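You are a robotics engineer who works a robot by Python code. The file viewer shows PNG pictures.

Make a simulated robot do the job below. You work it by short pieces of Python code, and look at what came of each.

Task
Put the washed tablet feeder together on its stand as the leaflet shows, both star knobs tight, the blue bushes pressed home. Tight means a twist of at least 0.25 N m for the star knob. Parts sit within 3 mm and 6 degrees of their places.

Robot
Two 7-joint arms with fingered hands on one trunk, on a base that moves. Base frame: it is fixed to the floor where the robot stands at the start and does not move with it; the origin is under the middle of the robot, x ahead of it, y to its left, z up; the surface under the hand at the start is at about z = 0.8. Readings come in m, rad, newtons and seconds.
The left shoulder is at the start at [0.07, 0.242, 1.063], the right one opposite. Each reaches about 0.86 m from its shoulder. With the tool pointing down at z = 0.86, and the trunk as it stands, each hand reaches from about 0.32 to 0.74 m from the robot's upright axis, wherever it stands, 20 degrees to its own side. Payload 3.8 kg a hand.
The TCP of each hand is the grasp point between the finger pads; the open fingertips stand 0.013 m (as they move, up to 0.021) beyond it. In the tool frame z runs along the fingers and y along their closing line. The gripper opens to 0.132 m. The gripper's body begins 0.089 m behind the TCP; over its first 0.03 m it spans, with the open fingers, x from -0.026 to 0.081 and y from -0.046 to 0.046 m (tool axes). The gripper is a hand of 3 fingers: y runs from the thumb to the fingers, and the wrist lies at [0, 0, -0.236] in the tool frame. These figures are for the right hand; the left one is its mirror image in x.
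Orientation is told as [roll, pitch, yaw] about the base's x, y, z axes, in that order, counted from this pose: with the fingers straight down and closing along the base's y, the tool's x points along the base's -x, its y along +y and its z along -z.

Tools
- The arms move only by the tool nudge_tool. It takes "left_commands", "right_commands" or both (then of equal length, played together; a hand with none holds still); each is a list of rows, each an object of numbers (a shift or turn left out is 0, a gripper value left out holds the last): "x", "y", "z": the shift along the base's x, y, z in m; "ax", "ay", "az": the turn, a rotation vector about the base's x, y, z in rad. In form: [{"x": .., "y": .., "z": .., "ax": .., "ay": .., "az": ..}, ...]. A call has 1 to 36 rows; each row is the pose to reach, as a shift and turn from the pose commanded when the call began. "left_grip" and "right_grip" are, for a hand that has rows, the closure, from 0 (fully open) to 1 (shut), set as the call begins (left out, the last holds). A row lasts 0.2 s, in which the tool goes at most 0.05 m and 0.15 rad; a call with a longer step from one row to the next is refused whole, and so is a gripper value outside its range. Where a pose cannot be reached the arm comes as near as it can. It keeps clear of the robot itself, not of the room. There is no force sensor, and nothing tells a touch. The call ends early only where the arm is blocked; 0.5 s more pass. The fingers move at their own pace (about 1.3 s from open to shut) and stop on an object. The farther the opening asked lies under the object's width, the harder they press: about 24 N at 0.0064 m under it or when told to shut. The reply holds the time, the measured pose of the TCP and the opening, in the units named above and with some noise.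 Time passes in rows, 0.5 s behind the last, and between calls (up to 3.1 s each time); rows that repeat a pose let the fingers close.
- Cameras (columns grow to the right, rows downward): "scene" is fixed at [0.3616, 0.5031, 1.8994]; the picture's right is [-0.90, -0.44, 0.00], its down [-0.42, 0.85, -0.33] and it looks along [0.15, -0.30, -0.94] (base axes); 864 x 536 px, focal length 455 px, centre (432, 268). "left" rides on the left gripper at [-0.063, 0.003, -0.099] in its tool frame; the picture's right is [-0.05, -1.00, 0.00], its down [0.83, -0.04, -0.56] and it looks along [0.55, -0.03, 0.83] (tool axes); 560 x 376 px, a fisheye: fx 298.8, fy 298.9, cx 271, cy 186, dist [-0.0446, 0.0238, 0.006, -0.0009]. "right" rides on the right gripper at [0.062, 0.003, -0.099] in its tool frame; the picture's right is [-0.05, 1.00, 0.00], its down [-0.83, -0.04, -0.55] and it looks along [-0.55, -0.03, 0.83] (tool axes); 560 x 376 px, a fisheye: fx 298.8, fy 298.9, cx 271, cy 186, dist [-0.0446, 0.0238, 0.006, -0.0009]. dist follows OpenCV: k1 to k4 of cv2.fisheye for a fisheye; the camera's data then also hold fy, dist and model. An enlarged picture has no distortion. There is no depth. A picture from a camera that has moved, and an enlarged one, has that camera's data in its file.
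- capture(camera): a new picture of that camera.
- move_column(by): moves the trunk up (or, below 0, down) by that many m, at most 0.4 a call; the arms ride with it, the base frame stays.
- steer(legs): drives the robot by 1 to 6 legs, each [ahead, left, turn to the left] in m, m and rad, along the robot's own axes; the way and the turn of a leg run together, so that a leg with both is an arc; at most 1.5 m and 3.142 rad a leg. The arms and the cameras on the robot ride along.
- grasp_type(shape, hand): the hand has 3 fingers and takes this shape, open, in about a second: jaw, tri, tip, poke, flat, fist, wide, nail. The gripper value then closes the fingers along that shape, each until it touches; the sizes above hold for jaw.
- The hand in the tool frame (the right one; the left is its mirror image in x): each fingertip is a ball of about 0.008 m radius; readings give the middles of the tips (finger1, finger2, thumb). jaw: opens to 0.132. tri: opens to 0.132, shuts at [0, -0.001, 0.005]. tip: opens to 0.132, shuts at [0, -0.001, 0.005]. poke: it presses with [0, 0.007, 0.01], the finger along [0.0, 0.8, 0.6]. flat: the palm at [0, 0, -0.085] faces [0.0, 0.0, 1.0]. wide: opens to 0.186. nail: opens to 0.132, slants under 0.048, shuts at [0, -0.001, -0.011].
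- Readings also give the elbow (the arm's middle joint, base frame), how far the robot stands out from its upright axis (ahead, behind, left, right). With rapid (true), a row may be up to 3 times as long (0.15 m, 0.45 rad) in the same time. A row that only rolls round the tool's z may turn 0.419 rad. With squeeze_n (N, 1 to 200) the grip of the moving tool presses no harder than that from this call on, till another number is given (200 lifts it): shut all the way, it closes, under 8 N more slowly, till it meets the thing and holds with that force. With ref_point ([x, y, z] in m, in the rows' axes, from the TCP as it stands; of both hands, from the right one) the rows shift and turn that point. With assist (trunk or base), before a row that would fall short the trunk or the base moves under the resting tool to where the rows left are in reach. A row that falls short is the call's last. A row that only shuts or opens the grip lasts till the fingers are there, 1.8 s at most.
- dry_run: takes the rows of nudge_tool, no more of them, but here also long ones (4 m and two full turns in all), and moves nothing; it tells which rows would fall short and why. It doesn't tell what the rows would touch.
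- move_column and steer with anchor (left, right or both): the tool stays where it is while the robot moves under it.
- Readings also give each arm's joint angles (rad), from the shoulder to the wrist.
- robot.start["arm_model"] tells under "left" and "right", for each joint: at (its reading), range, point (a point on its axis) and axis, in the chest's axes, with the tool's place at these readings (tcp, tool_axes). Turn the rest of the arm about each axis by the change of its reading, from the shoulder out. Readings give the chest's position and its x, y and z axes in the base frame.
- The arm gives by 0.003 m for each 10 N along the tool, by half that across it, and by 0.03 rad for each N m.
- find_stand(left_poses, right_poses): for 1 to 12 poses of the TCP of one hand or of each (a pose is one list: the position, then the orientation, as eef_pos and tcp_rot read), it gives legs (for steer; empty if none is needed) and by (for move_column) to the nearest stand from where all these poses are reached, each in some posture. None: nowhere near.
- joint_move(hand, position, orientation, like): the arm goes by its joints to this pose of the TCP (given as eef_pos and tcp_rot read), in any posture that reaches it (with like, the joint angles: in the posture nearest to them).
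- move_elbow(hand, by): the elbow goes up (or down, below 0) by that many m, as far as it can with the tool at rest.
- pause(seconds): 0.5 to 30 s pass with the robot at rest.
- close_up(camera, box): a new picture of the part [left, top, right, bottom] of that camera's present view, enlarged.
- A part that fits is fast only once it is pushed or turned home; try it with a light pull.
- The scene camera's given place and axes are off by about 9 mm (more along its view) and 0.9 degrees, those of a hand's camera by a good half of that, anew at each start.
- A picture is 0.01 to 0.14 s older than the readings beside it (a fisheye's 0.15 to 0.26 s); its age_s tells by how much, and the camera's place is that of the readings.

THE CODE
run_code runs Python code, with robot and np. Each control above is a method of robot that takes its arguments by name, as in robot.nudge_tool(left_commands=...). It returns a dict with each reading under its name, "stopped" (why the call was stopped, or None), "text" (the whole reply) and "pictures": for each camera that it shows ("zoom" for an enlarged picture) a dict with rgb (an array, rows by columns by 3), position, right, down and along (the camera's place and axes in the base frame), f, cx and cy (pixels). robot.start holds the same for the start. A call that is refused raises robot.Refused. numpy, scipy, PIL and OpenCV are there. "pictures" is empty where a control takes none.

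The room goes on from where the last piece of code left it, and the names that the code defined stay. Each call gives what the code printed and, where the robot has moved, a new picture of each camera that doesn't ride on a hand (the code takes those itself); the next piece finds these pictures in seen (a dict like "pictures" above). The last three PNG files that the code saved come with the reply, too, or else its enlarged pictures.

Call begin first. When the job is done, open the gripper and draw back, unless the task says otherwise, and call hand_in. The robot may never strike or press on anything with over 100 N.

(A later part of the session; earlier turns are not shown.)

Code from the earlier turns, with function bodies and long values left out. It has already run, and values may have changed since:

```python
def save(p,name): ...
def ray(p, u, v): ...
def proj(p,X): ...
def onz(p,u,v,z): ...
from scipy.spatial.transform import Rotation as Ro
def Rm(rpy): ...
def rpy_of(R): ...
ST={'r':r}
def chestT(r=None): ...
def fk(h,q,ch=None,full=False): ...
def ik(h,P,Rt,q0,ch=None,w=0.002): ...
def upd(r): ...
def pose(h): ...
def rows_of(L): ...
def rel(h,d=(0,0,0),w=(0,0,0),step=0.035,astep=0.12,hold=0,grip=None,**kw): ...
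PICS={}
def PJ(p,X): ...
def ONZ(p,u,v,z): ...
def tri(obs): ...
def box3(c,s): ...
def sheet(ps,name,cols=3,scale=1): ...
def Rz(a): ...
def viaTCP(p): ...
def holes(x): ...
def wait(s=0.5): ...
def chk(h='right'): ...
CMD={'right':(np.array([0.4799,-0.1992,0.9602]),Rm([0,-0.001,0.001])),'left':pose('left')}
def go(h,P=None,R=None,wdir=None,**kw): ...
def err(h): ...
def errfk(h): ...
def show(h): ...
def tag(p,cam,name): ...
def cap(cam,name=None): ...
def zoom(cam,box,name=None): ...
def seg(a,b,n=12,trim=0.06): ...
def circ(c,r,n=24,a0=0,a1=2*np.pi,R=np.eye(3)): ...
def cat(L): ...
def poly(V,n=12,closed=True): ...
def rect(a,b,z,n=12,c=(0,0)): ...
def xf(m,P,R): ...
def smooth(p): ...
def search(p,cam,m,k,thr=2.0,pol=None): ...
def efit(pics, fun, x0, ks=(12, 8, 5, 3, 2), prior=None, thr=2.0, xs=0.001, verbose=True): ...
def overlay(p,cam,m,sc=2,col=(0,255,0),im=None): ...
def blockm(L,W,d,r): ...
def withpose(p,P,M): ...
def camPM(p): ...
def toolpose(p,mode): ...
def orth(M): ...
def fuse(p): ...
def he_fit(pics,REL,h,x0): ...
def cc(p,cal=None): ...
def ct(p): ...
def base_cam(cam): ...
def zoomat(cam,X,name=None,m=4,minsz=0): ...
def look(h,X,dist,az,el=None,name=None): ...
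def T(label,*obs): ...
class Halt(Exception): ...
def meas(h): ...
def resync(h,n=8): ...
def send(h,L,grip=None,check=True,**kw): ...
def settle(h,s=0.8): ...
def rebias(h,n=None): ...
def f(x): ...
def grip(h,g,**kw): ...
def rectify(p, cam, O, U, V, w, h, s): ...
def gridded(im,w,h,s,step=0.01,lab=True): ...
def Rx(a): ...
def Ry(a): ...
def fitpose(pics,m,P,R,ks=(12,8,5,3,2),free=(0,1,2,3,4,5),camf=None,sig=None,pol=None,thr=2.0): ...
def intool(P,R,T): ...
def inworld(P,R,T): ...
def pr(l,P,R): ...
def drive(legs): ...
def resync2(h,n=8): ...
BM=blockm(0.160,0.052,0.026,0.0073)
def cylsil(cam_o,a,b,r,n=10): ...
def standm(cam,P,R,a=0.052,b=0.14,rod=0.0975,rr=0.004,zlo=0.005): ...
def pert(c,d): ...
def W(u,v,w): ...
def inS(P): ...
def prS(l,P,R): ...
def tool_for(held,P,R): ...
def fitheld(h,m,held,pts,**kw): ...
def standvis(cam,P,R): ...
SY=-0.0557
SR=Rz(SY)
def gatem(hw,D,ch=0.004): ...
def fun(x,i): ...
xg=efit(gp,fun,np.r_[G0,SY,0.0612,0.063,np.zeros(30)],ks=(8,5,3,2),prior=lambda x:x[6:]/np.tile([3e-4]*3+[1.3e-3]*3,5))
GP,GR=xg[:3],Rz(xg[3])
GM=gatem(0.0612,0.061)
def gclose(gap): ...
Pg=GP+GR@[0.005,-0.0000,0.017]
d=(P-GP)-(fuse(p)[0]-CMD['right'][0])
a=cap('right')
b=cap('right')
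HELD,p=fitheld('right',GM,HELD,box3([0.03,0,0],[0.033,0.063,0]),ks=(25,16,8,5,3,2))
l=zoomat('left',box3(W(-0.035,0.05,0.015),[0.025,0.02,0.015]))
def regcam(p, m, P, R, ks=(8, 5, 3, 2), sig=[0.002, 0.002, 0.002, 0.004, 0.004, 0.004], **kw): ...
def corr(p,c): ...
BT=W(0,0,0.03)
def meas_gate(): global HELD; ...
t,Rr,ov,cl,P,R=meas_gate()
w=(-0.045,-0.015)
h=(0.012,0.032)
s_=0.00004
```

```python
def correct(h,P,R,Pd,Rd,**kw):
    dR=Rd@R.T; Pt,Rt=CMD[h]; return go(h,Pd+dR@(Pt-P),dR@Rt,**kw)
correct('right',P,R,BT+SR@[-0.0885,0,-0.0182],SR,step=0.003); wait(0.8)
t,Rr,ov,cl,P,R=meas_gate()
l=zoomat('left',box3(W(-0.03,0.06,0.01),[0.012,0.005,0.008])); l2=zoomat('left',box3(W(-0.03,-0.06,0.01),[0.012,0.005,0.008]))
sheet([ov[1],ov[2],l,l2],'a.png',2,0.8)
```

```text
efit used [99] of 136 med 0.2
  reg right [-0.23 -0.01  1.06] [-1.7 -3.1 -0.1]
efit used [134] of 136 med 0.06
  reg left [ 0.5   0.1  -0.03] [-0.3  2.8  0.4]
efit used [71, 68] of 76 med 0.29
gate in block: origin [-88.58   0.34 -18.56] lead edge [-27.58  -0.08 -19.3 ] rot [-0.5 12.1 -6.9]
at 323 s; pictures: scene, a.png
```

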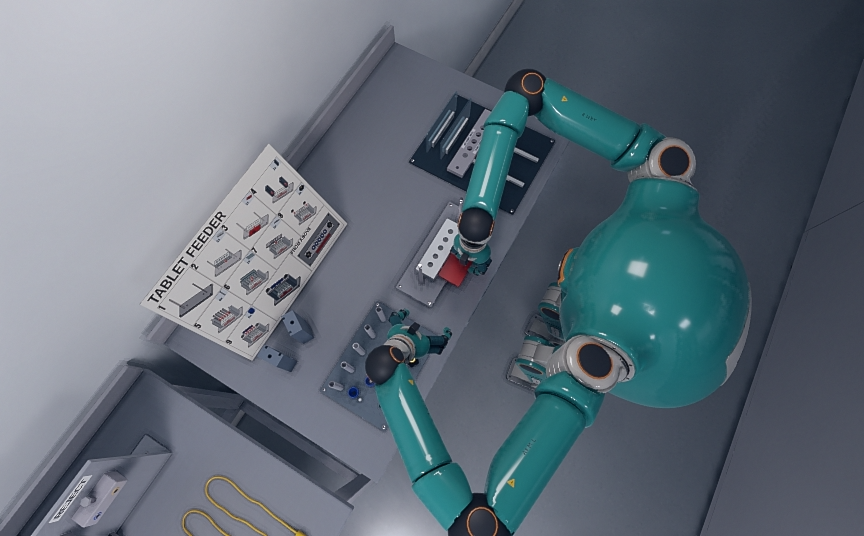

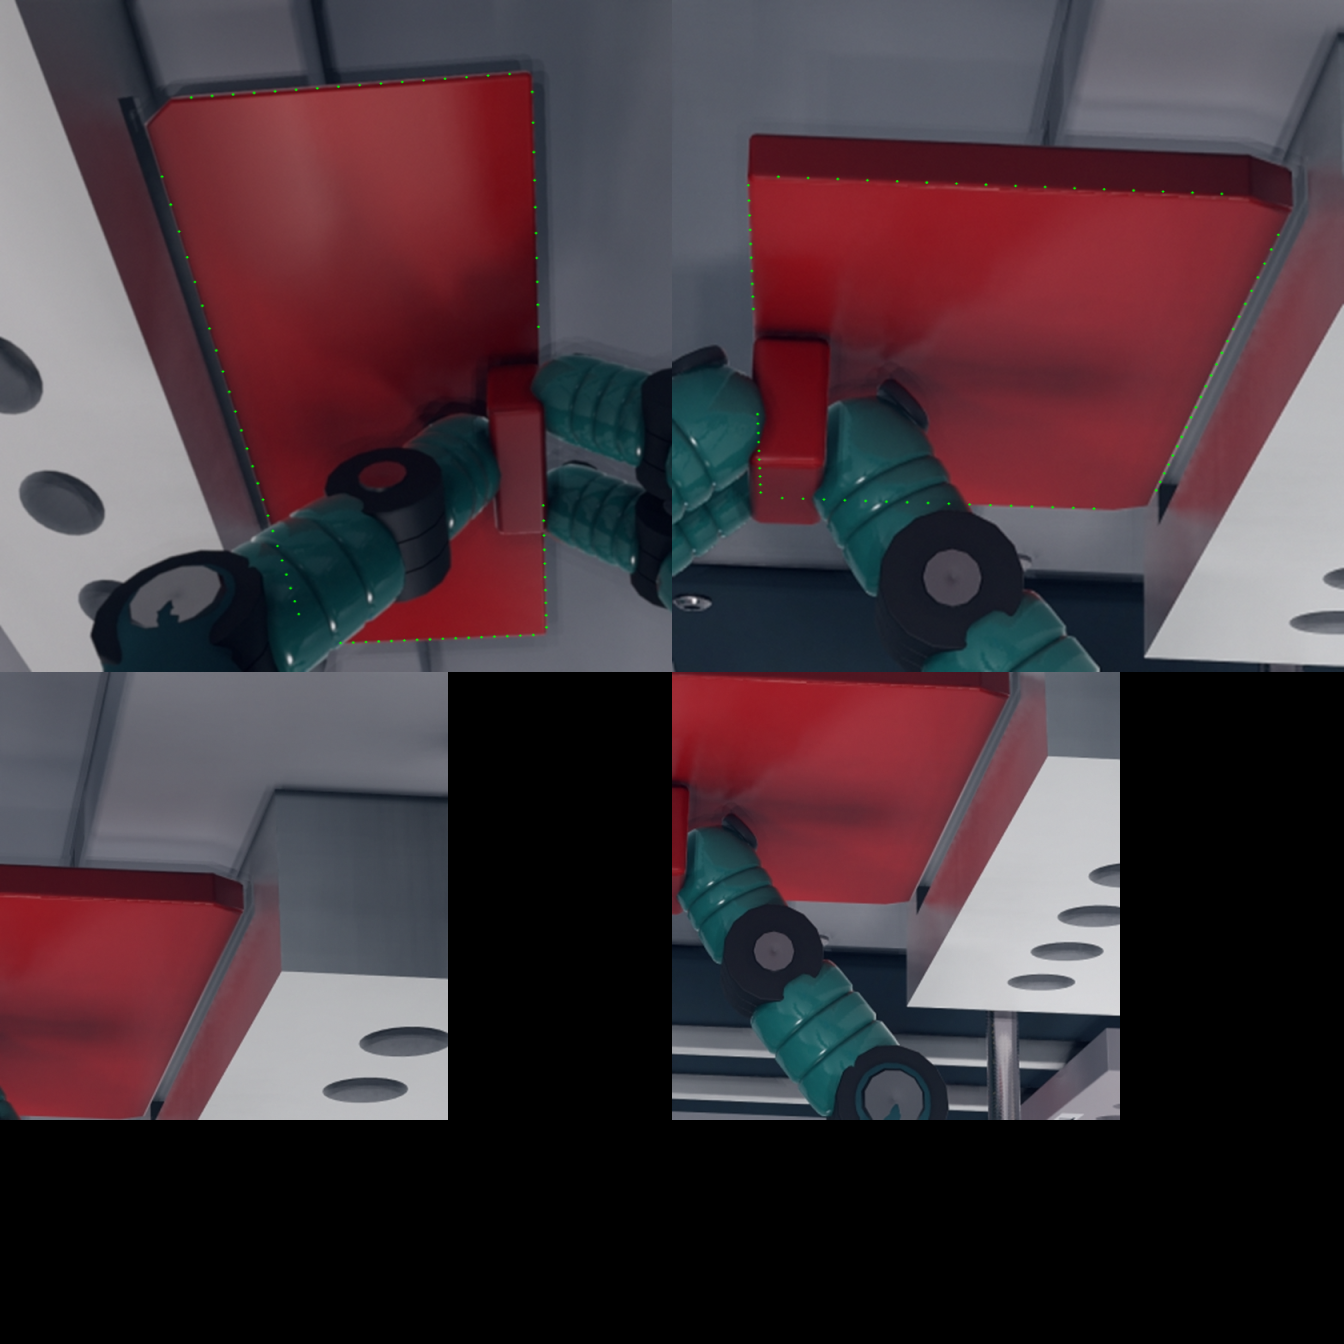

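```python
H0=HELD
HELD,p=fitheld('right',GM,HELD,box3([0.03,0,0],[0.033,0.063,0]),ks=(8,5,3,2)); print((HELD[0]-H0[0])*1000,Ro.from_matrix(H0[1].T@HELD[1]).as_rotvec()*1000)
correct('right',P,R,BT+SR@[-0.0885,0,-0.0182],SR,step=0.003); wait(0.5)
for i in range(3):
    HELD,p=fitheld('right',GM,HELD,box3([0.03,0,0],[0.033,0.063,0]),ks=(8,5,3,2)); print((HELD[0]-H0[0])*1000,Ro.from_matrix(H0[1].T@HELD[1]).as_rotvec()*1000,ST['r']['right_finger_gap']); wait(0.7)
t,Rr,ov,cl,P,R=meas_gate()
```

```text
efit used [71] of 76 med 0.08
[-0.0571 -0.1237  0.0677] [ 2.8402  5.4026 -3.0491]
efit used [71] of 76 med 0.12
[-0.0666 -0.1185  0.1549] [ 4.7024  5.3074 -3.2663] 0.0068
efit used [71] of 76 med 0.1
[-0.068  -0.1189  0.1526] [ 4.6477  4.9971 -3.2933] 0.0068
efit used [71] of 76 med 0.12
[-0.0718 -0.1181  0.1767] [ 4.8088  5.056  -3.3139] 0.0068
efit used [99] of 136 med 0.19
  reg right [-0.57  0.43  1.07] [-1.1 -2.7  0.3]
efit used [134] of 136 med 0.06
  reg left [ 0.49  0.1  -0.04] [-0.2  2.7  0.4]
efit used [71, 64] of 76 med 0.37
gate in block: origin [-88.07   0.3  -18.16] lead edge [-27.07   0.21 -17.57] rot [ 1.3 -9.6 -1.3]
at 326 s; pictures: scene, 548_zoom.png, 549_zoom.png, 550_zoom.png
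```

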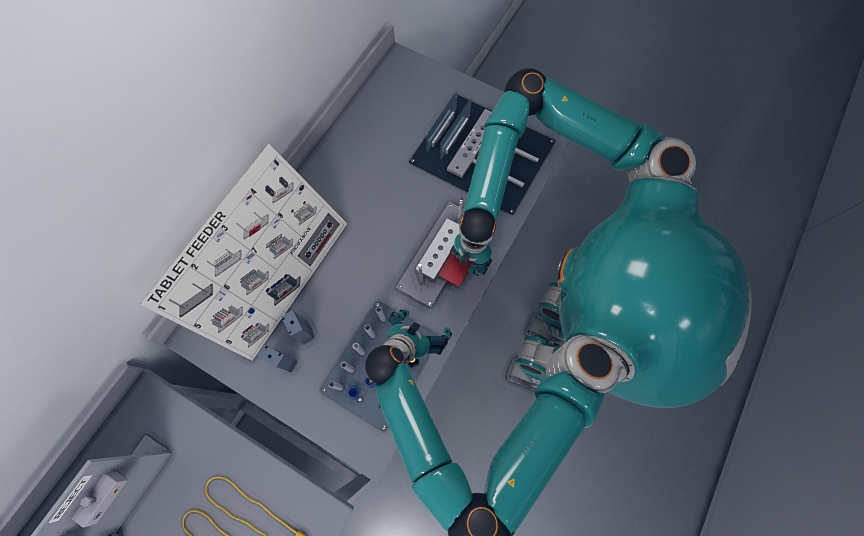

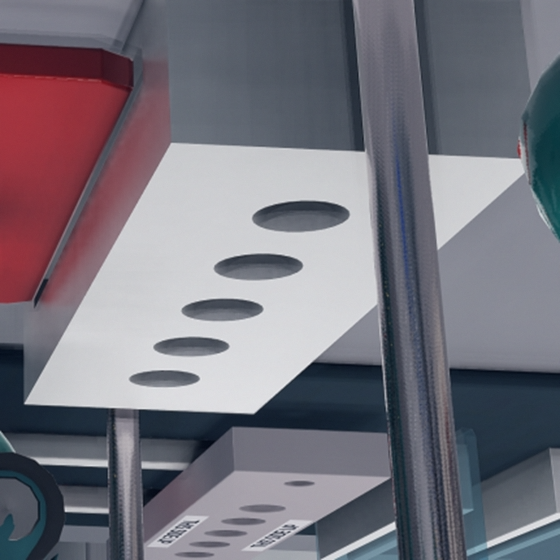

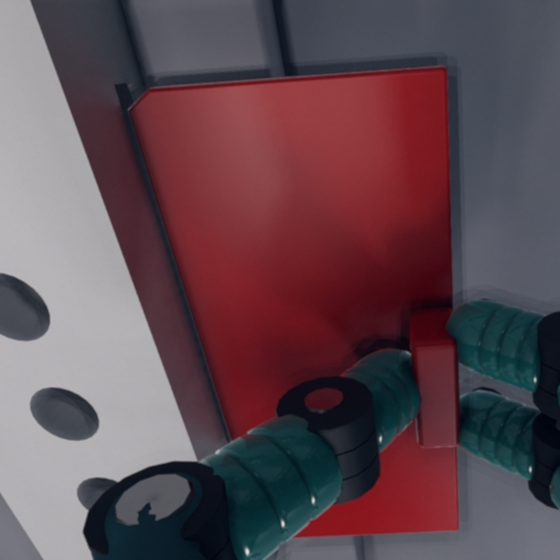

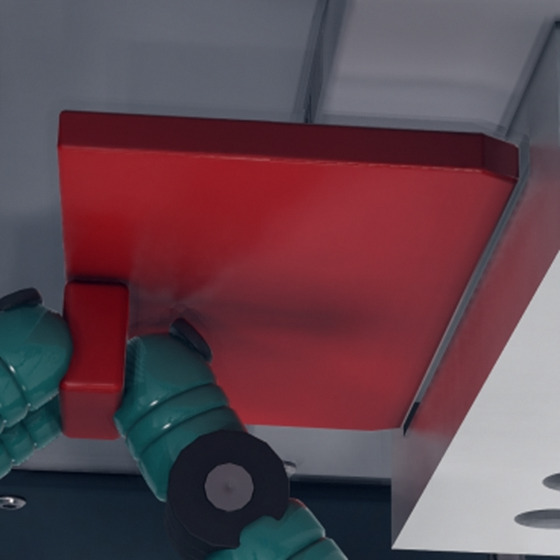

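```python
rel('right',SR@[0,-0.0002,-0.0004]); rel('right',SR@[0.008,0,0],step=0.002); wait(0.6)
H1=HELD
HELD,p=fitheld('right',GM,HELD,box3([0.03,0,0],[0.033,0.063,0]),ks=(8,5,3,2)); print((HELD[0]-H1[0])*1000,Ro.from_matrix(H1[1].T@HELD[1]).as_rotvec()*1000,err('right'))
l=zoomat('left',box3(W(-0.05,0.02,0.015),[0.035,0.04,0.008]))
sheet([p,l],'a.png',2,1.3)
```

```text
efit used [64] of 76 med 0.12
[ 0.4252 -0.154  -3.5072] [-52.0505   2.2233   1.8802] [-0.4943  0.1997  0.0335  2.959  -1.6261  0.2545]
at 328 s; pictures: scene, a.png
```

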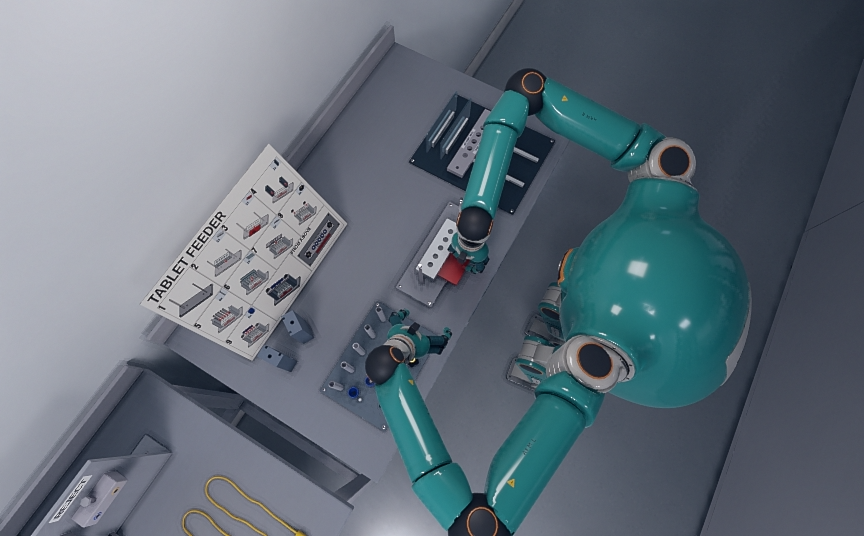

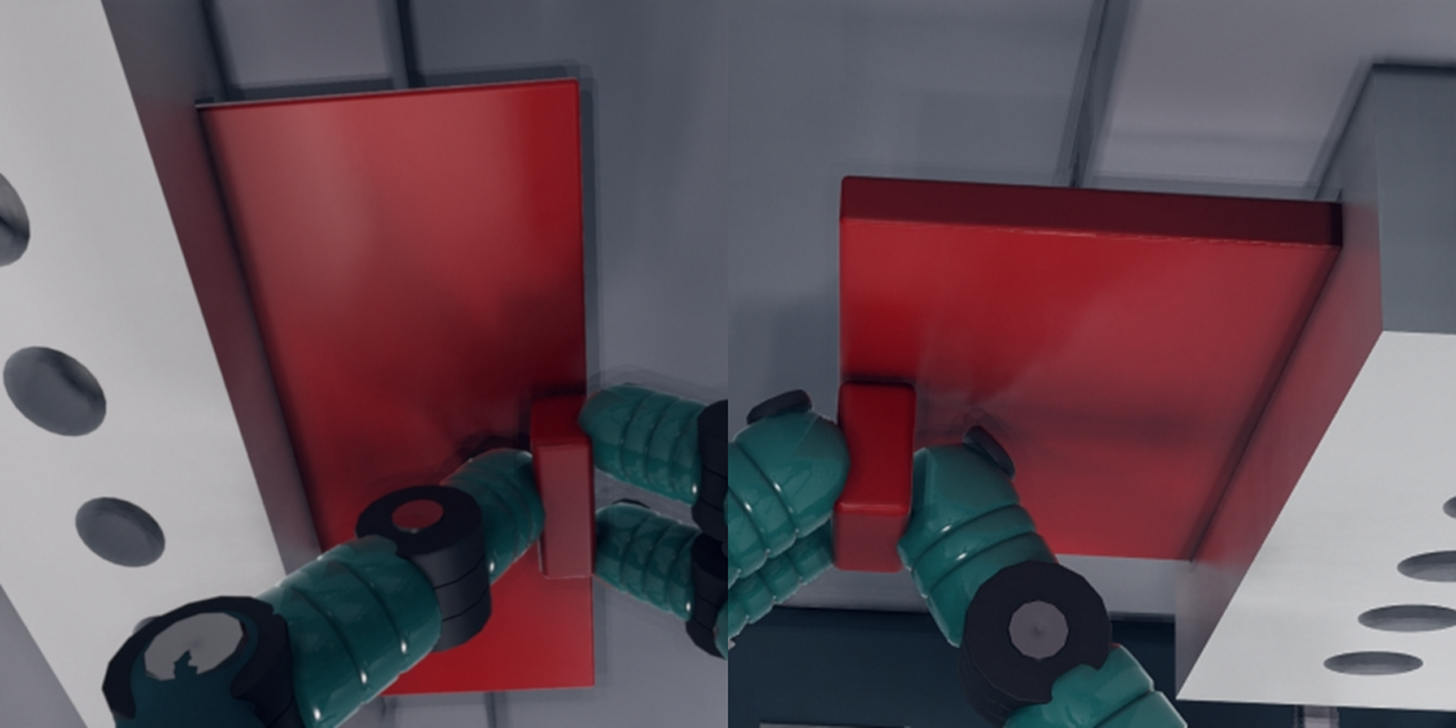

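```python
rel('right',SR@[0.016,0,-0.0002],step=0.003); wait(0.5); show('right')
l1=zoomat('left',box3(W(-0.05,0.02,0.025),[0.035,0.04,0.02]))
print(grip('right',gclose(0.016))); wait(0.5)
l2=zoomat('left',box3(W(-0.05,0.02,0.025),[0.035,0.04,0.02]))
rel('right',[0,0,0.05],step=0.008); wait(0.5)
l3=zoomat('left',box3(W(-0.05,0.02,0.025),[0.035,0.04,0.02]))
sheet([l1,l2,l3],'a.png',3)
```

```text
right cmd [0.4727 0.134  0.8424] [-0.004  0.007  1.506] err [-0.5  1.7 -1.2  3.  -1.6  0.3] gap 0.007 q [ 2.22  0.59 -1.54  1.83  1.73 -1.35 -1.39] t 329.9
(0.0152, array([[ 0.0116,  0.0164,  0.0047],
       [-0.0126,  0.0148,  0.0039],
       [ 0.0004, -0.0163,  0.0042]]))
at 334 s; pictures: scene, a.png
```

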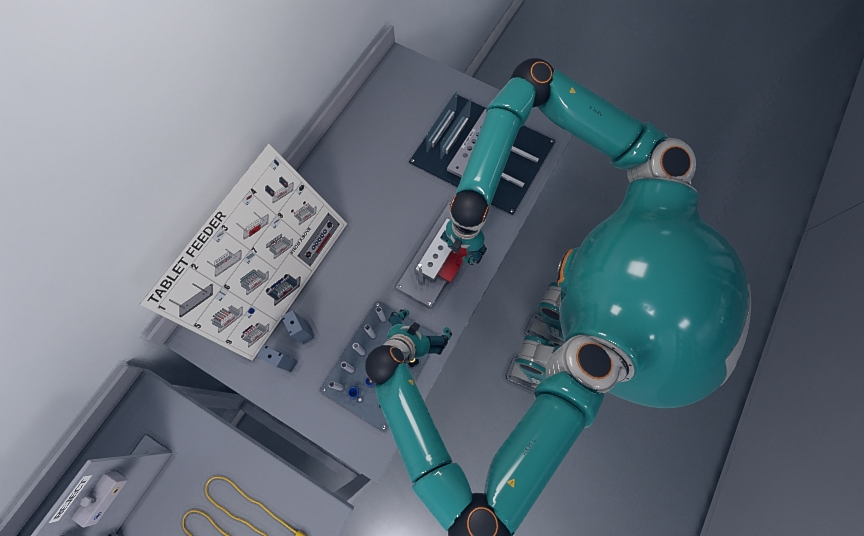

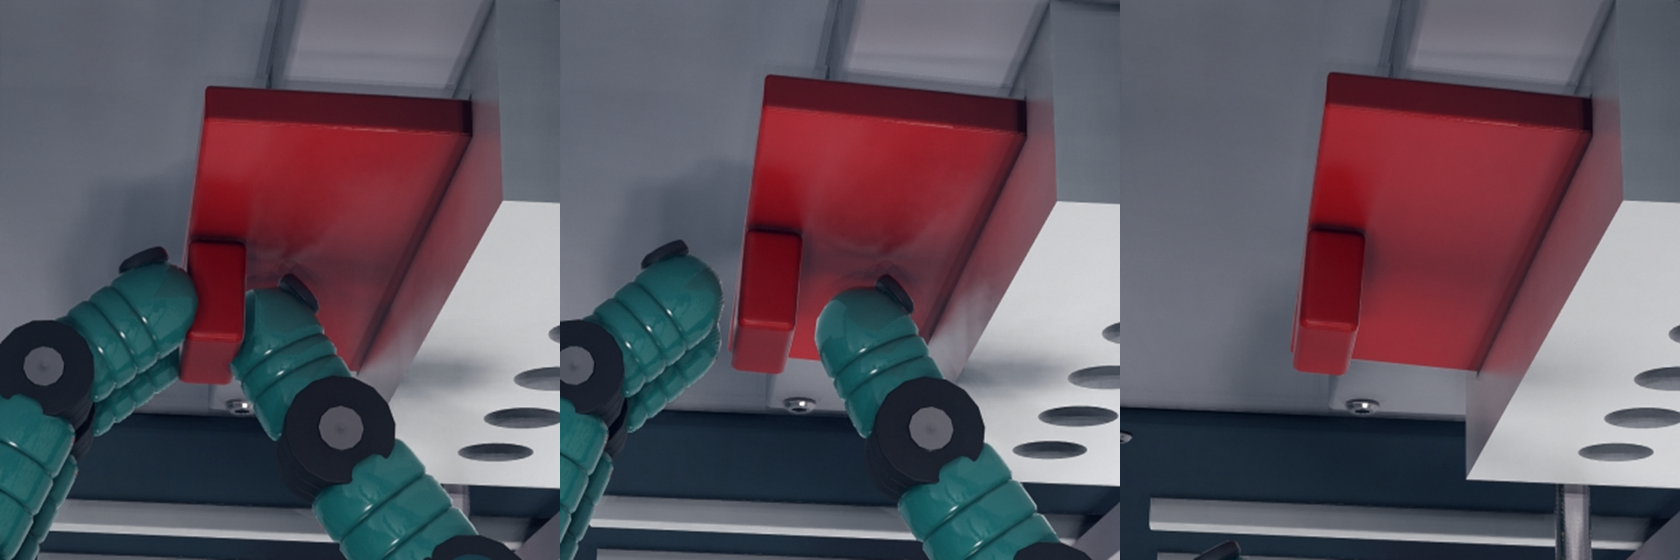

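```python
go('right',W(-0.095,-0.005,0.08)); go('right',W(-0.095,-0.005,0.08),[0,0,SY],grip=1.0); wait(0.5); print(ST['r']['right_fingertips'])
go('right',W(-0.092,-0.005,0.021),step=0.012); wait(0.5); show('right')
def gate_u(u0):
    l=zoomat('left',box3(W(-0.045,0.05,0.015),[0.03,0.02,0.015])); c=corr(l,cl)
    m=cat([seg([0,0.061,-0.0005],[0,0.061,-0.005],6),seg([0,0.061,0],[0,0.03,0],14)])
    P,R=fitpose([l],m,W(u0,0,0.0115),SR,free=(0,),ks=(25,12,6,3),camf=lambda p:c); return inS(P)[0],ST['ov'][0]
ims=[]
for u in (-0.076,-0.066,-0.063):
    go('right',W(u,-0.005,0.021),step=0.003); wait(0.5); g,im=gate_u(u+0.020); ims.append(im); print(u,g,err('right').round(1))
sheet(ims,'a.png',3,0.66)
```

```text
[[0.0121, 0.0006, 0.0046], [-0.012, 0.0013, 0.0029], [0.0001, -0.0021, 0.0021]]
right cmd [0.4393 0.1314 0.8346] [ 0.     0.    -0.056] err [-1.1  1.  -0.7  1.2  3.9  3.7] gap 0.0 q [ 2.37  0.58 -1.7   1.94  1.81 -1.17  0.24] t 340.4
efit used [20] of 20 med 0.37
-0.076 -0.05687558791805352 [-1.1  1.3  1.   1.2  3.9  5.7]
efit used [20] of 20 med 0.13
-0.066 -0.04597308573147104 [ 0.6 -1.3 -0.1  1.2  3.9  5.7]
efit used [20] of 20 med 0.76
-0.063 -0.04295042346606095 [-0.  -0.8  0.1  1.2  3.9  5.7]
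at 345 s; pictures: scene, a.png
```

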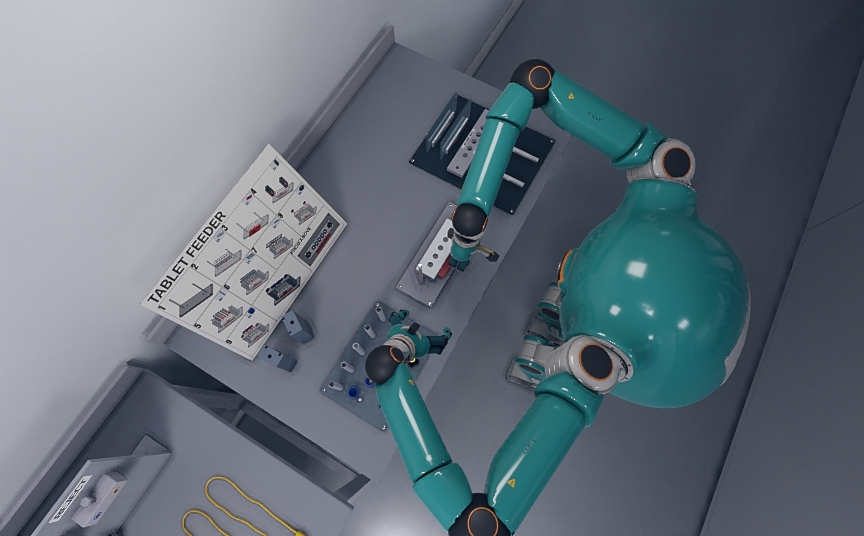

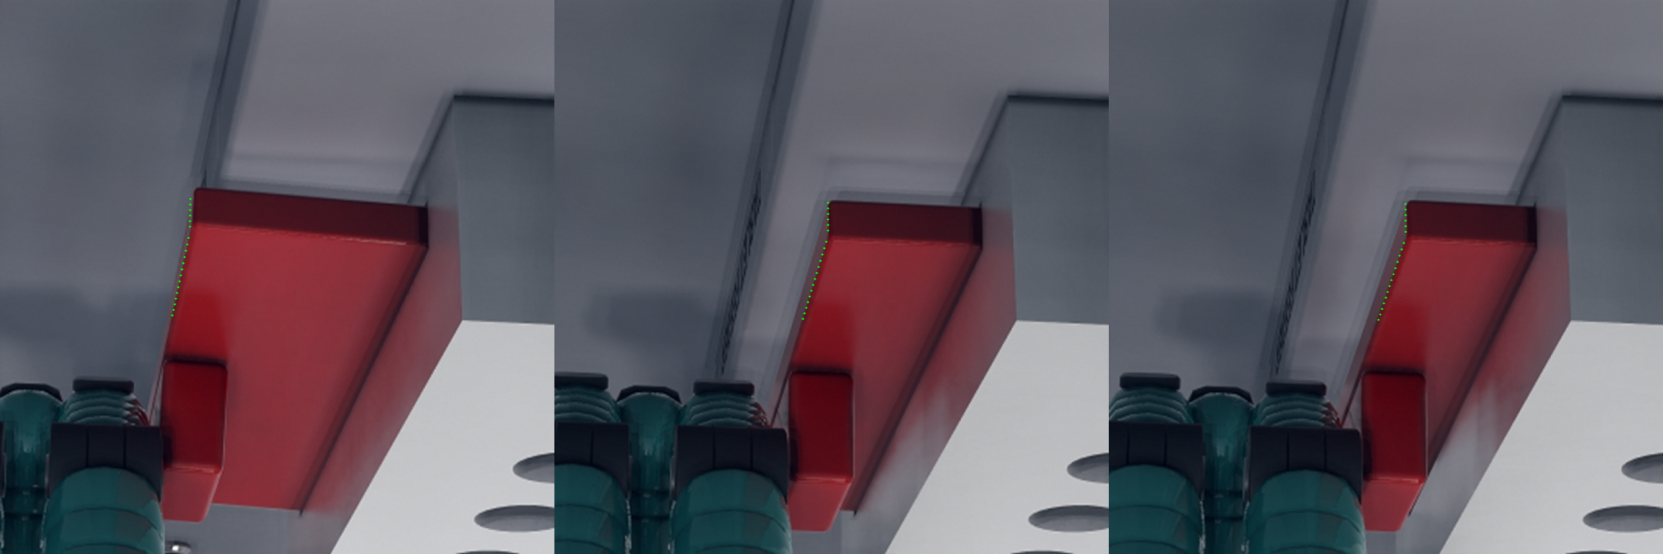

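```python
ims=[]; gl=g
for u in (-0.062,-0.061,-0.060,-0.059,-0.058,-0.057,-0.056):
    go('right',W(u,-0.005,0.021),step=0.003); wait(0.5); g,im=gate_u(gl+0.0005); ims.append(im); print(u,round(g*1000,2),err('right').round(1),errfk('right').round(1))
    gl=g
    if u+0.020-g>0.0025: break
sheet(ims[-3:],'a.png',3,0.66)
```

```text
efit used [20] of 20 med 0.58
-0.062 -41.8 [-0.6  0.1 -0.7  1.2  3.9  5.7] [-0.5 -0.9 -0.6  1.1  4.2  4.9]
efit used [20] of 20 med 0.03
-0.061 -41.48 [-0.9  0.3 -0.4  1.2  3.9  5.7] [-0.3 -0.4 -0.5 -0.1  2.8  6.3]
efit used [20] of 20 med 0.05
-0.06 -41.45 [-0.5  0.6  1.   1.2  3.9  5.7] [-1.3  0.1 -0.7 -0.1  2.5  7.4]
efit used [20] of 20 med 0.16
-0.059 -41.27 [-1.   0.2  0.5  1.2  3.9  5.7] [-1.4 -0.7 -0.8 -1.3  3.   7.2]
efit used [20] of 20 med 0.13
-0.058 -41.11 [-1.7  0.1  0.8  0.3  5.   5.7] [-2.3 -0.4  0.1  1.1  4.2  7.2]
at 350 s; pictures: scene, a.png
```

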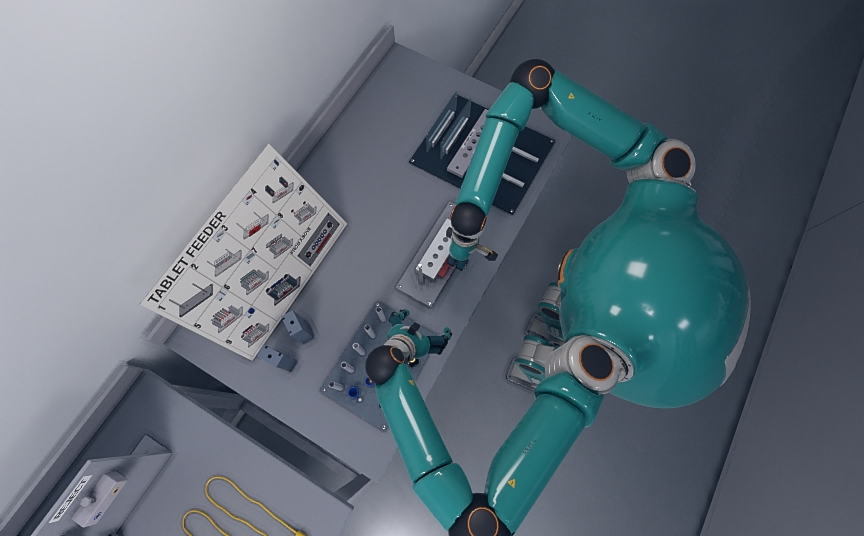

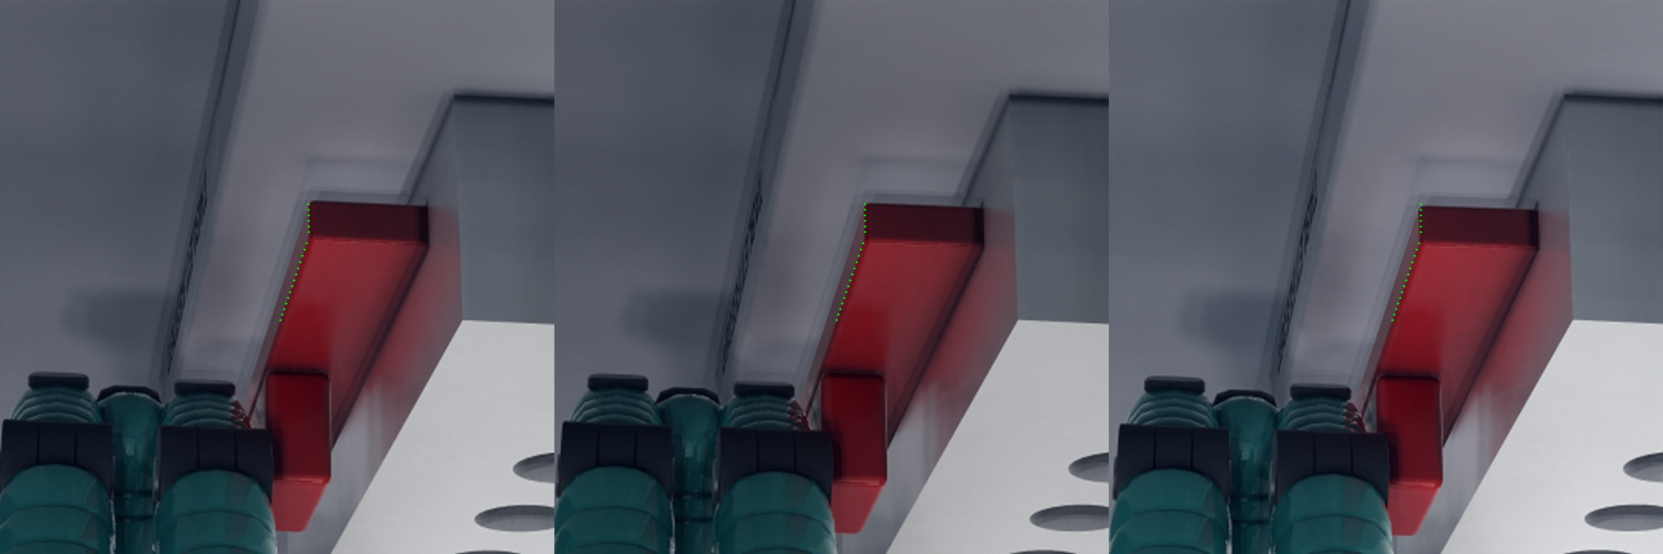

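```python
go('right',W(-0.075,-0.005,0.023),step=0.004); go('right',W(-0.08,-0.005,0.16)); g,im=gate_u(-0.0415); print(g)
go('right',[0.45,-0.15,1.02],grip=0.3); settle('right')
go('left',[0.48,0.38,1.02],[0,0,1.57],grip=0); settle('left')
c,C=chestT(); print(ST['r']['robot x, y, heading'],c)
for off in ([0.05,0.1,0],[0.08,0.12,0],[0.1,0.14,0],[0.1,0.14,0.06]):
  ch=(c+np.array(off),C); print(off)
  for h,P,yaw in [('left',[0.73,0.53,0.89],1.57),('left',[0.73,0.53,1.0],1.57),('left',[0.73,0.45,0.89],1.57),('left',[0.526,0.035,1.08],1.57),('left',[0.526,0.035,0.92],1.57),('left',[0.537,0.228,1.08],1.57),('left',[0.47,0.4,0.83],1.57),('right',[0.53,0.05,0.9],1.57)]:
    q,e,mg=ik(h,np.array(P),Rm([0,0,yaw]),np.array(ST['r'][h+'_joint angles']),ch)
    print(h,P,yaw,q.round(2),round(e,4),round(mg,2))
```

```text
efit used [20] of 20 med 0.13
-0.04101253980101446
[0.0682, 0.0811, -0.002] [0.1114 0.0799 1.0696]
[0.05, 0.1, 0]
left [0.73, 0.53, 0.89] 1.57 [ 2.09  1.27 -1.63  1.26 -1.29  1.47  0.41] 0.0 0.54
left [0.73, 0.53, 1.0] 1.57 [ 2.35  1.24 -1.73  1.12 -1.19  1.66  0.34] 0.0 0.35
left [0.73, 0.45, 0.89] 1.57 [ 2.13  1.16 -1.63  1.33 -1.29  1.46  0.59] 0.0 0.55
left [0.526, 0.035, 1.08] 1.57 [ 2.64  0.38 -1.39  1.2  -1.    1.7   1.44] 0.0 0.31
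left [0.526, 0.035, 0.92] 1.57 [ 2.39  0.36 -1.47  1.47 -1.23  1.45  1.59] 0.0 0.56
left [0.537, 0.228, 1.08] 1.57 [ 2.57  0.96 -1.4   1.75 -0.97  1.69  1.38] 0.0 0.32
left [0.47, 0.4, 0.83] 1.57 [ 1.83  1.51 -1.37  2.47 -1.55  1.37  1.38] 0.0 0.05
right [0.53, 0.05, 0.9] 1.57 [ 2.19  1.2  -1.47  2.17  1.82 -1.43 -1.72] 0.0 0.34
[0.08, 0.12, 0]
left [0.73, 0.53, 0.89] 1.57 [ 2.09  1.34 -1.6   1.45 -1.31  1.46  0.54] 0.0 0.55
left [0.73, 0.53, 1.0] 1.57 [ 2.36  1.32 -1.69  1.33 -1.2   1.65  0.48] 0.0 0.36
left [0.73, 0.45, 0.89] 1.57 [ 2.14  1.21 -1.61  1.5  -1.31  1.45  0.72] 0.0 0.56
left [0.526, 0.035, 1.08] 1.57 [ 2.65  0.33 -1.34  1.22 -1.01  1.7   1.52] 0.0 0.31
left [0.526, 0.035, 0.92] 1.57 [ 2.4   0.3  -1.45  1.49 -1.23  1.45  1.67] 0.0 0.56
left [0.537, 0.228, 1.08] 1.57 [ 2.57  0.92 -1.35  1.81 -0.95  1.68  1.49] 0.0 0.33
left [0.47, 0.4, 0.83] 1.57 [ 2.84  1.17 -2.57  2.51 -1.46  0.74  1.47] 0.006 0.0
right [0.53, 0.05, 0.9] 1.57 [ 2.17  1.29 -1.45  2.3   1.82 -1.43 -1.68] 0.0 0.22
[0.1, 0.14, 0]
left [0.73, 0.53, 0.89] 1.57 [ 2.1   1.37 -1.59  1.57 -1.32  1.45  0.63] 0.0 0.55
left [0.73, 0.53, 1.0] 1.57 [ 2.36  1.36 -1.66  1.45 -1.2   1.65  0.58] 0.0 0.36
left [0.73, 0.45, 0.89] 1.57 [ 2.14  1.22 -1.6   1.6  -1.31  1.44  0.82] 0.0 0.57
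left [0.526, 0.035, 1.08] 1.57 [ 2.67  0.26 -1.31  1.19 -1.01  1.71  1.57] 0.0 0.3
left [0.526, 0.035, 0.92] 1.57 [ 2.42  0.23 -1.43  1.46 -1.23  1.45  1.72] 0.0 0.55
left [0.537, 0.228, 1.08] 1.57 [ 2.57  0.87 -1.31  1.83 -0.94  1.67  1.57] 0.0 0.33
left [0.47, 0.4, 0.83] 1.57 [ 2.87  1.02 -2.57  2.51 -1.39  0.64  1.52] 0.0183 0.0
right [0.53, 0.05, 0.9] 1.57 [ 2.14  1.37 -1.41  2.38  1.83 -1.44 -1.67] 0.0 0.13
[0.1, 0.14, 0.06]
left [0.73, 0.53, 0.89] 1.57 [ 1.95  1.34 -1.55  1.58 -1.4   1.36  0.65] 0.0 0.65
left [0.73, 0.53, 1.0] 1.57 [ 2.22  1.37 -1.62  1.53 -1.26  1.54  0.61] 0.0 0.47
left [0.73, 0.45, 0.89] 1.57 [ 2.01  1.19 -1.57  1.61 -1.41  1.35  0.84] 0.0 0.65
left [0.526, 0.035, 1.08] 1.57 [ 2.57  0.27 -1.34  1.33 -1.09  1.61  1.64] 0.0 0.4
left [0.526, 0.035, 0.92] 1.57 [ 2.32  0.2  -1.49  1.49 -1.33  1.38  1.75] 0.0 0.6
left [0.537, 0.228, 1.08] 1.57 [ 2.48  0.87 -1.35  1.95 -1.04  1.57  1.63] 0.0 0.44
left [0.47, 0.4, 0.83] 1.57 [ 2.65  0.92 -2.57  2.51 -1.83  0.57  1.91] 0.0102 0.0
right [0.53, 0.05, 0.9] 1.57 [ 2.01  1.33 -1.48  2.41  1.63 -1.36 -1.63] 0.0 0.11
at 358 s; pictures: scene, 618_zoom.png
```

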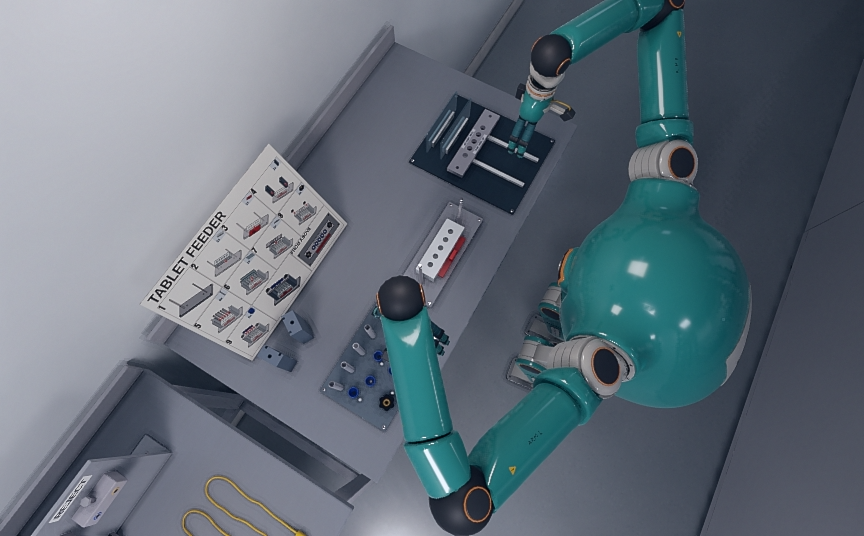

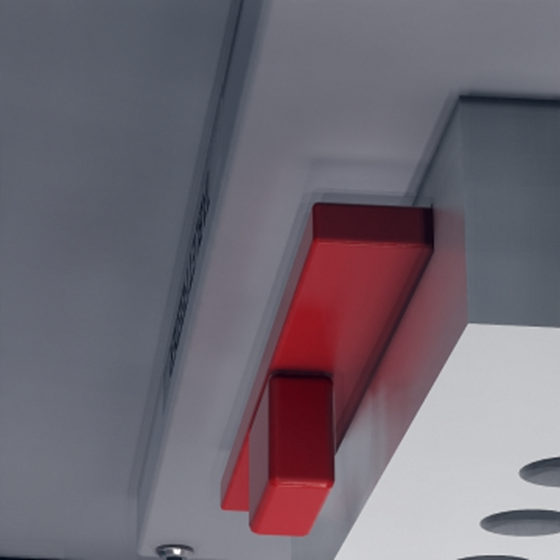

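```python
drive([[0.05,0.08,0]])
ps=[]
for i,(P,o) in enumerate([([0.62,0.48,1.04],[0,0,3.1]),([0.68,0.52,1.03],[0,0,2.0]),([0.66,0.44,1.05],[0,0,3.7])]):
    go('left',P,o); settle('left'); show('left')
    ps.append(cap('left','pf%d'%i)); ps.append(zoomat('left',box3([0.725,0.44,0.86],[0.035,0.035,0.06]),'pa%d'%i)); ps.append(zoomat('left',box3([0.725,0.53,0.86],[0.035,0.035,0.06]),'pb%d'%i))
sheet(ps,'a.png')
```

```text
[0.1201, 0.1598, 0.004] [0.1617, 0.1592, 1.0687]
right [0.     0.     0.     0.16   2.9957 4.7   ]
resync right [-0.91  0.6   0.17  0.95  4.08  3.07 -1.11  0.08 -0.63  0.31  4.03  3.51] [0.4 0.5 0.4 0.7 0.6 2.1 0.1 0.2 0.2 0.8 0.6 0.8]
left [0.     0.     0.     1.     0.0002 2.    ]
resync left [-0.25 -0.6  -1.54 -0.36 -2.    0.88 -0.57 -1.07 -1.76  1.46 -2.46  0.9 ] [0.5 0.8 0.3 0.5 1.1 1.5 0.2 0.  0.2 0.8 0.7 1.3]
left cmd [0.62 0.48 1.04] [0.  0.  3.1] err [-0.3  1.2  0.1 -0.1 -2.   1. ] gap 0.1307 q [ 2.47  1.51 -1.65  1.66 -1.16  1.74  2.19] t 379.4
left cmd [0.68 0.52 1.03] [0. 0. 2.] err [ 0.8  0.3  0.5 -2.3 -2.2  6. ] gap 0.1307 q [ 2.34  1.41 -1.58  1.34 -1.24  1.75  0.88] t 382.7
left cmd [0.66 0.44 1.05] [ 0.     0.    -2.583] err [ 0.4 -0.6 -0.1 -2.3 -3.8  2.2] gap 0.1307 q [ 2.52  1.33 -1.71  1.48 -1.12  1.71  2.78] t 386.8
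at 387 s; pictures: scene, a.png
```

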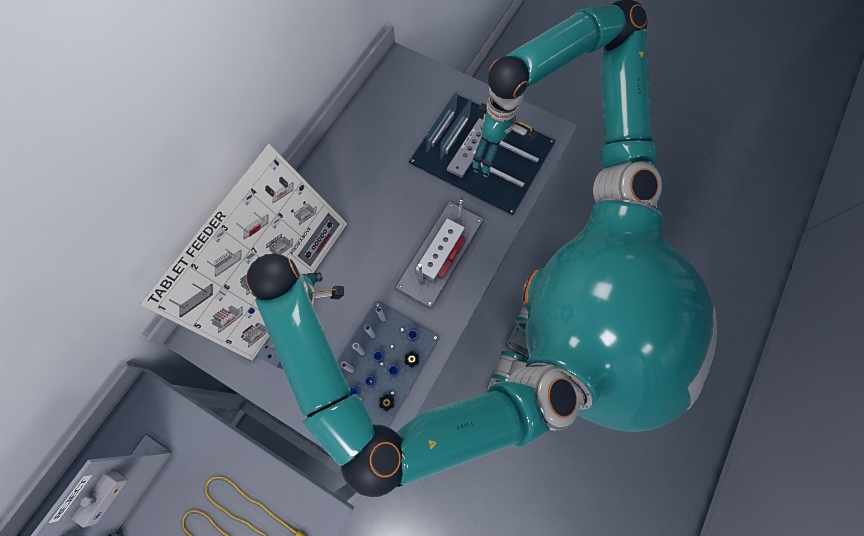

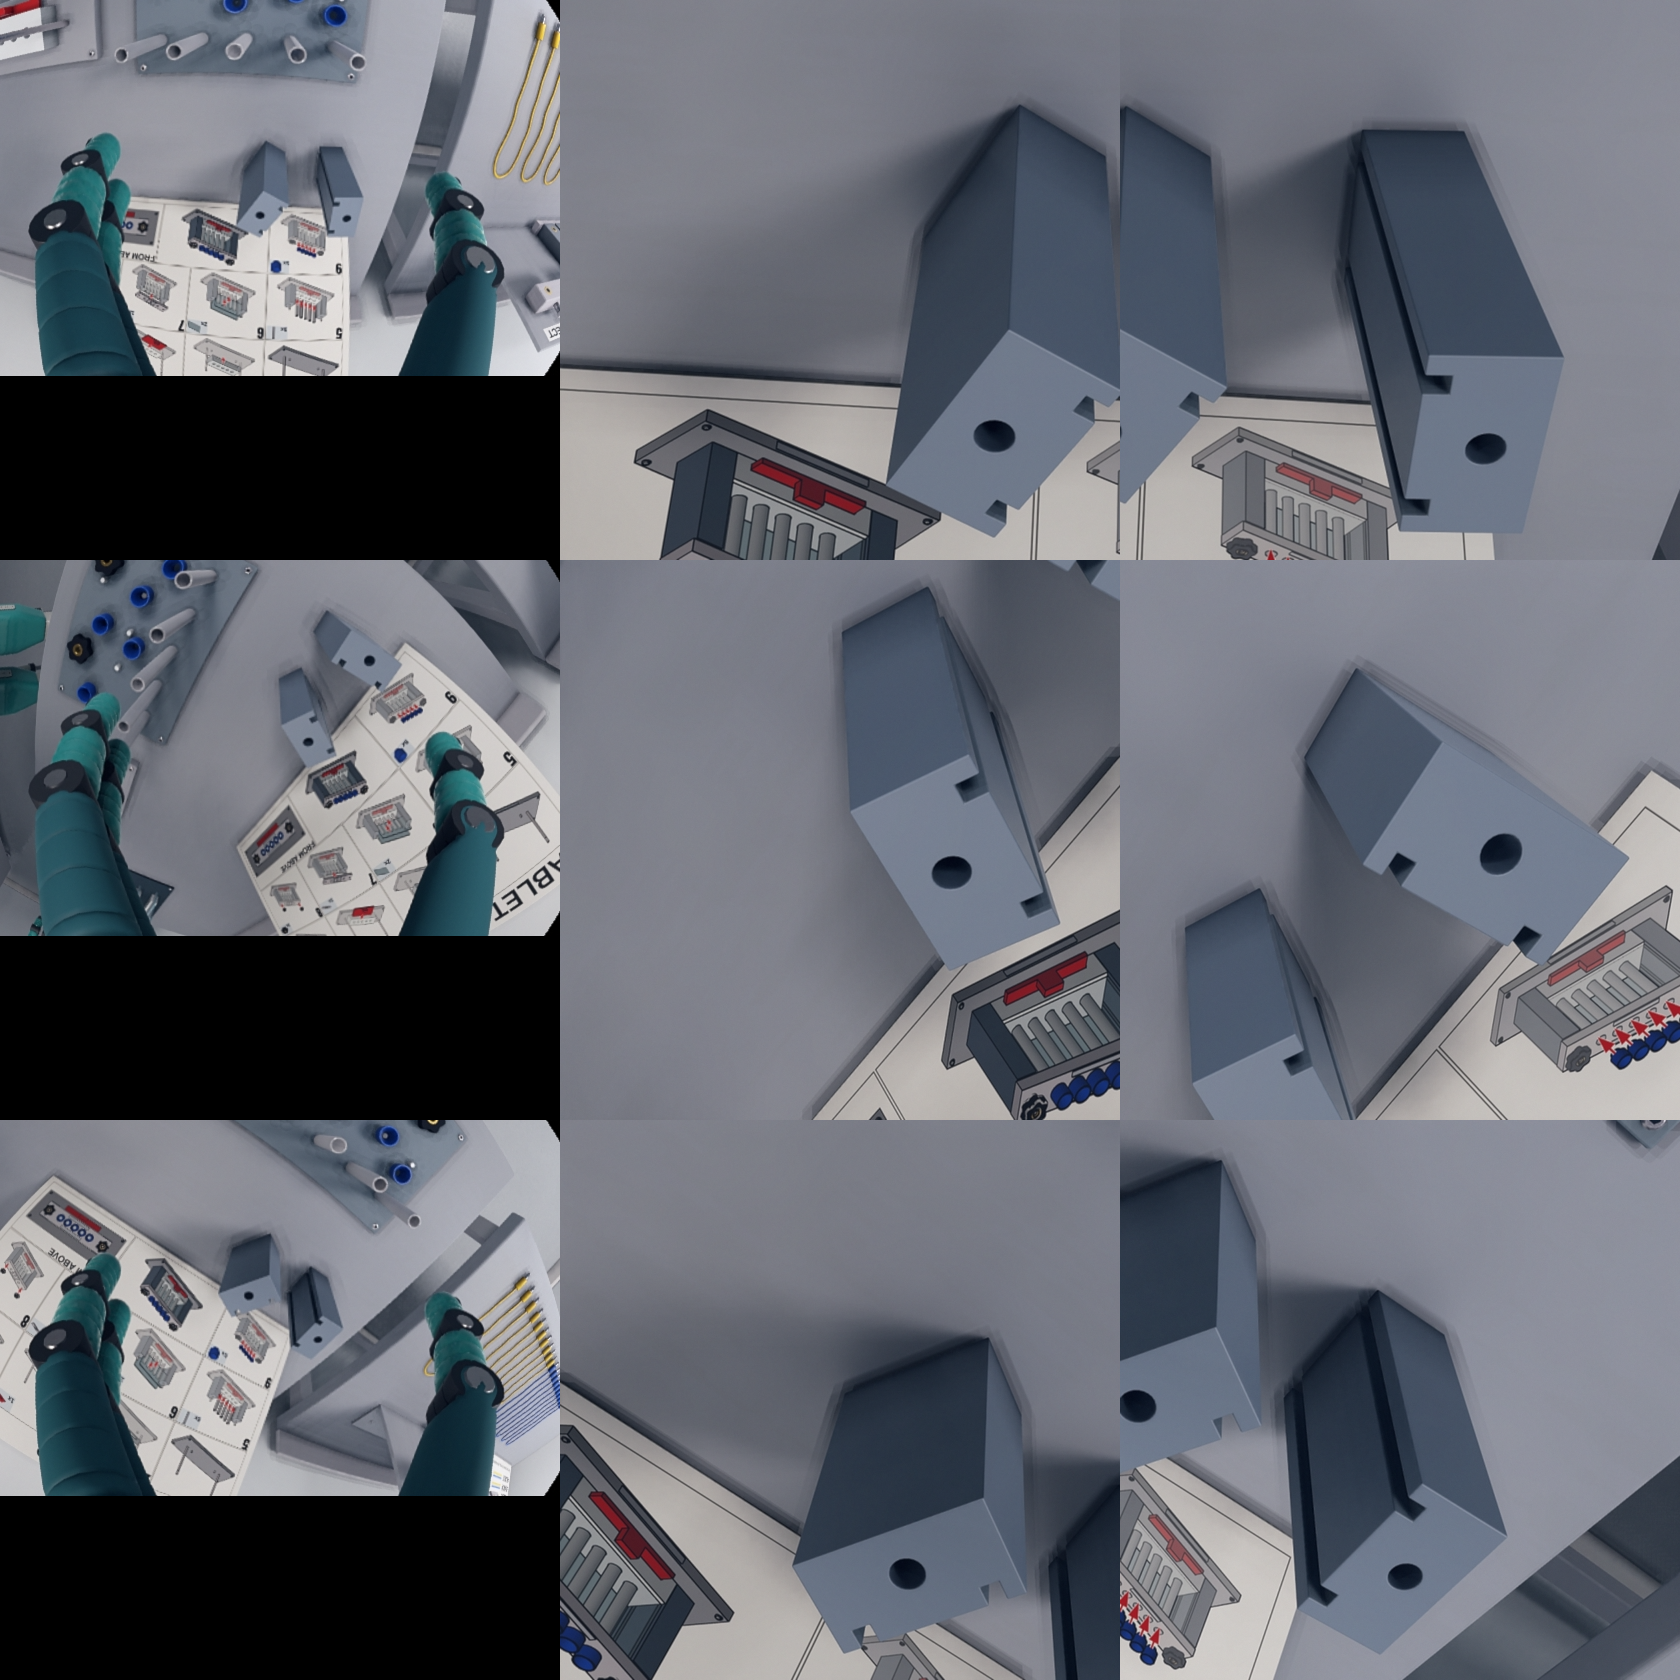

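```python
Ah=T('A hole',('pa0',994,436),('pa1',952,872),('pa2',907,1573))
A1=T('A back near',('pa0',1010,330),('pa1',851,811),('pa2',984,1499))
A2=T('A back far',('pa0',887,483),('pa1',948,969),('pa2',794,1565))
A3=T('A groove near',('pb0',1227,387),('pa1',972,755),('pa2',1026,1594))
A4=T('A groove far',('pa0',994,537),('pa1',1059,922),('pa2',848,1653))
A5=T('A foot',('pa0',1021,105),('pa1',842,631),('pa2',989,1338))
Bh=T('B hole',('pb0',1485,448),('pb1',1501,854),('pb2',1404,1576))
B1=T('B back near',('pb0',1563,357),('pb1',1443,741),('pb2',1507,1534))
B2=T('B back far',('pb0',1524,532),('pb1',1629,858),('pb2',1380,1654))
B3=T('B groove near',('pb0',1429,355),('pb1',1364,863),('pb2',1423,1484))
B4=T('B groove far',('pb0',1400,530),('pb1',1542,964),('pb2',1297,1608))
B5=T('B foot',('pb0',1464,131),('pb1',1357,668),('pb2',1445,1335))
for h_,a,b,c_,d_ in((Ah,A1,A2,A3,A4),(Bh,B1,B2,B3,B4)):
    n=(c_+d_-a-b)/2; print(np.linalg.norm(a-b),np.linalg.norm(n),np.arctan2(n[1],n[0]),(h_-(a+b)/2)@n/np.linalg.norm(n))
T('leaflet corner',('pf0',350,209),('pf1',398,641),('pf2',291,1336))
print(ONZ(PICS['pf1'],240,842-560,0.802),ONZ(PICS['pf2'],55,1177-1120,0.802))
```

```text
A hole [0.7414 0.4671 0.9089] [0.42 0.22 0.32]
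A back near [0.7126 0.4707 0.9094] [0.47 0.24 0.36]
A back far [0.7554 0.4427 0.9093] [0.53 0.27 0.42]
A groove near [0.729  0.495  0.9087] [0.53 0.28 0.33]
A groove far [0.7708 0.4673 0.9098] [0.01 0.07 0.06]
A foot [0.7125 0.4706 0.8001] [0.45 0.35 0.44]
B hole [0.7448 0.5541 0.909 ] [0.41 0.26 0.43]
B back near [0.719  0.567  0.9086] [0.3  0.12 0.22]
B back far [0.7703 0.567  0.9094] [0.74 0.38 0.56]
B groove near [0.7188 0.5381 0.9093] [0.24 0.13 0.27]
B groove far [0.7704 0.5379 0.9089] [0.43 0.39 0.54]
B foot [0.7188 0.5669 0.8004] [0.24 0.13 0.17]
0.051104845067282995 0.029159187061218762 0.995539933883865 0.012739199146598646
0.051288025943988076 0.02894110490996987 -1.5699916276999268 0.012868200898603617
leaflet corner [0.8103 0.5835 0.8115] [5.93 6.12 8.73]
[0.794  0.1798 0.802 ] [0.7963 0.1685 0.802 ]
at 387 s; pictures: none, as the robot has not moved
```

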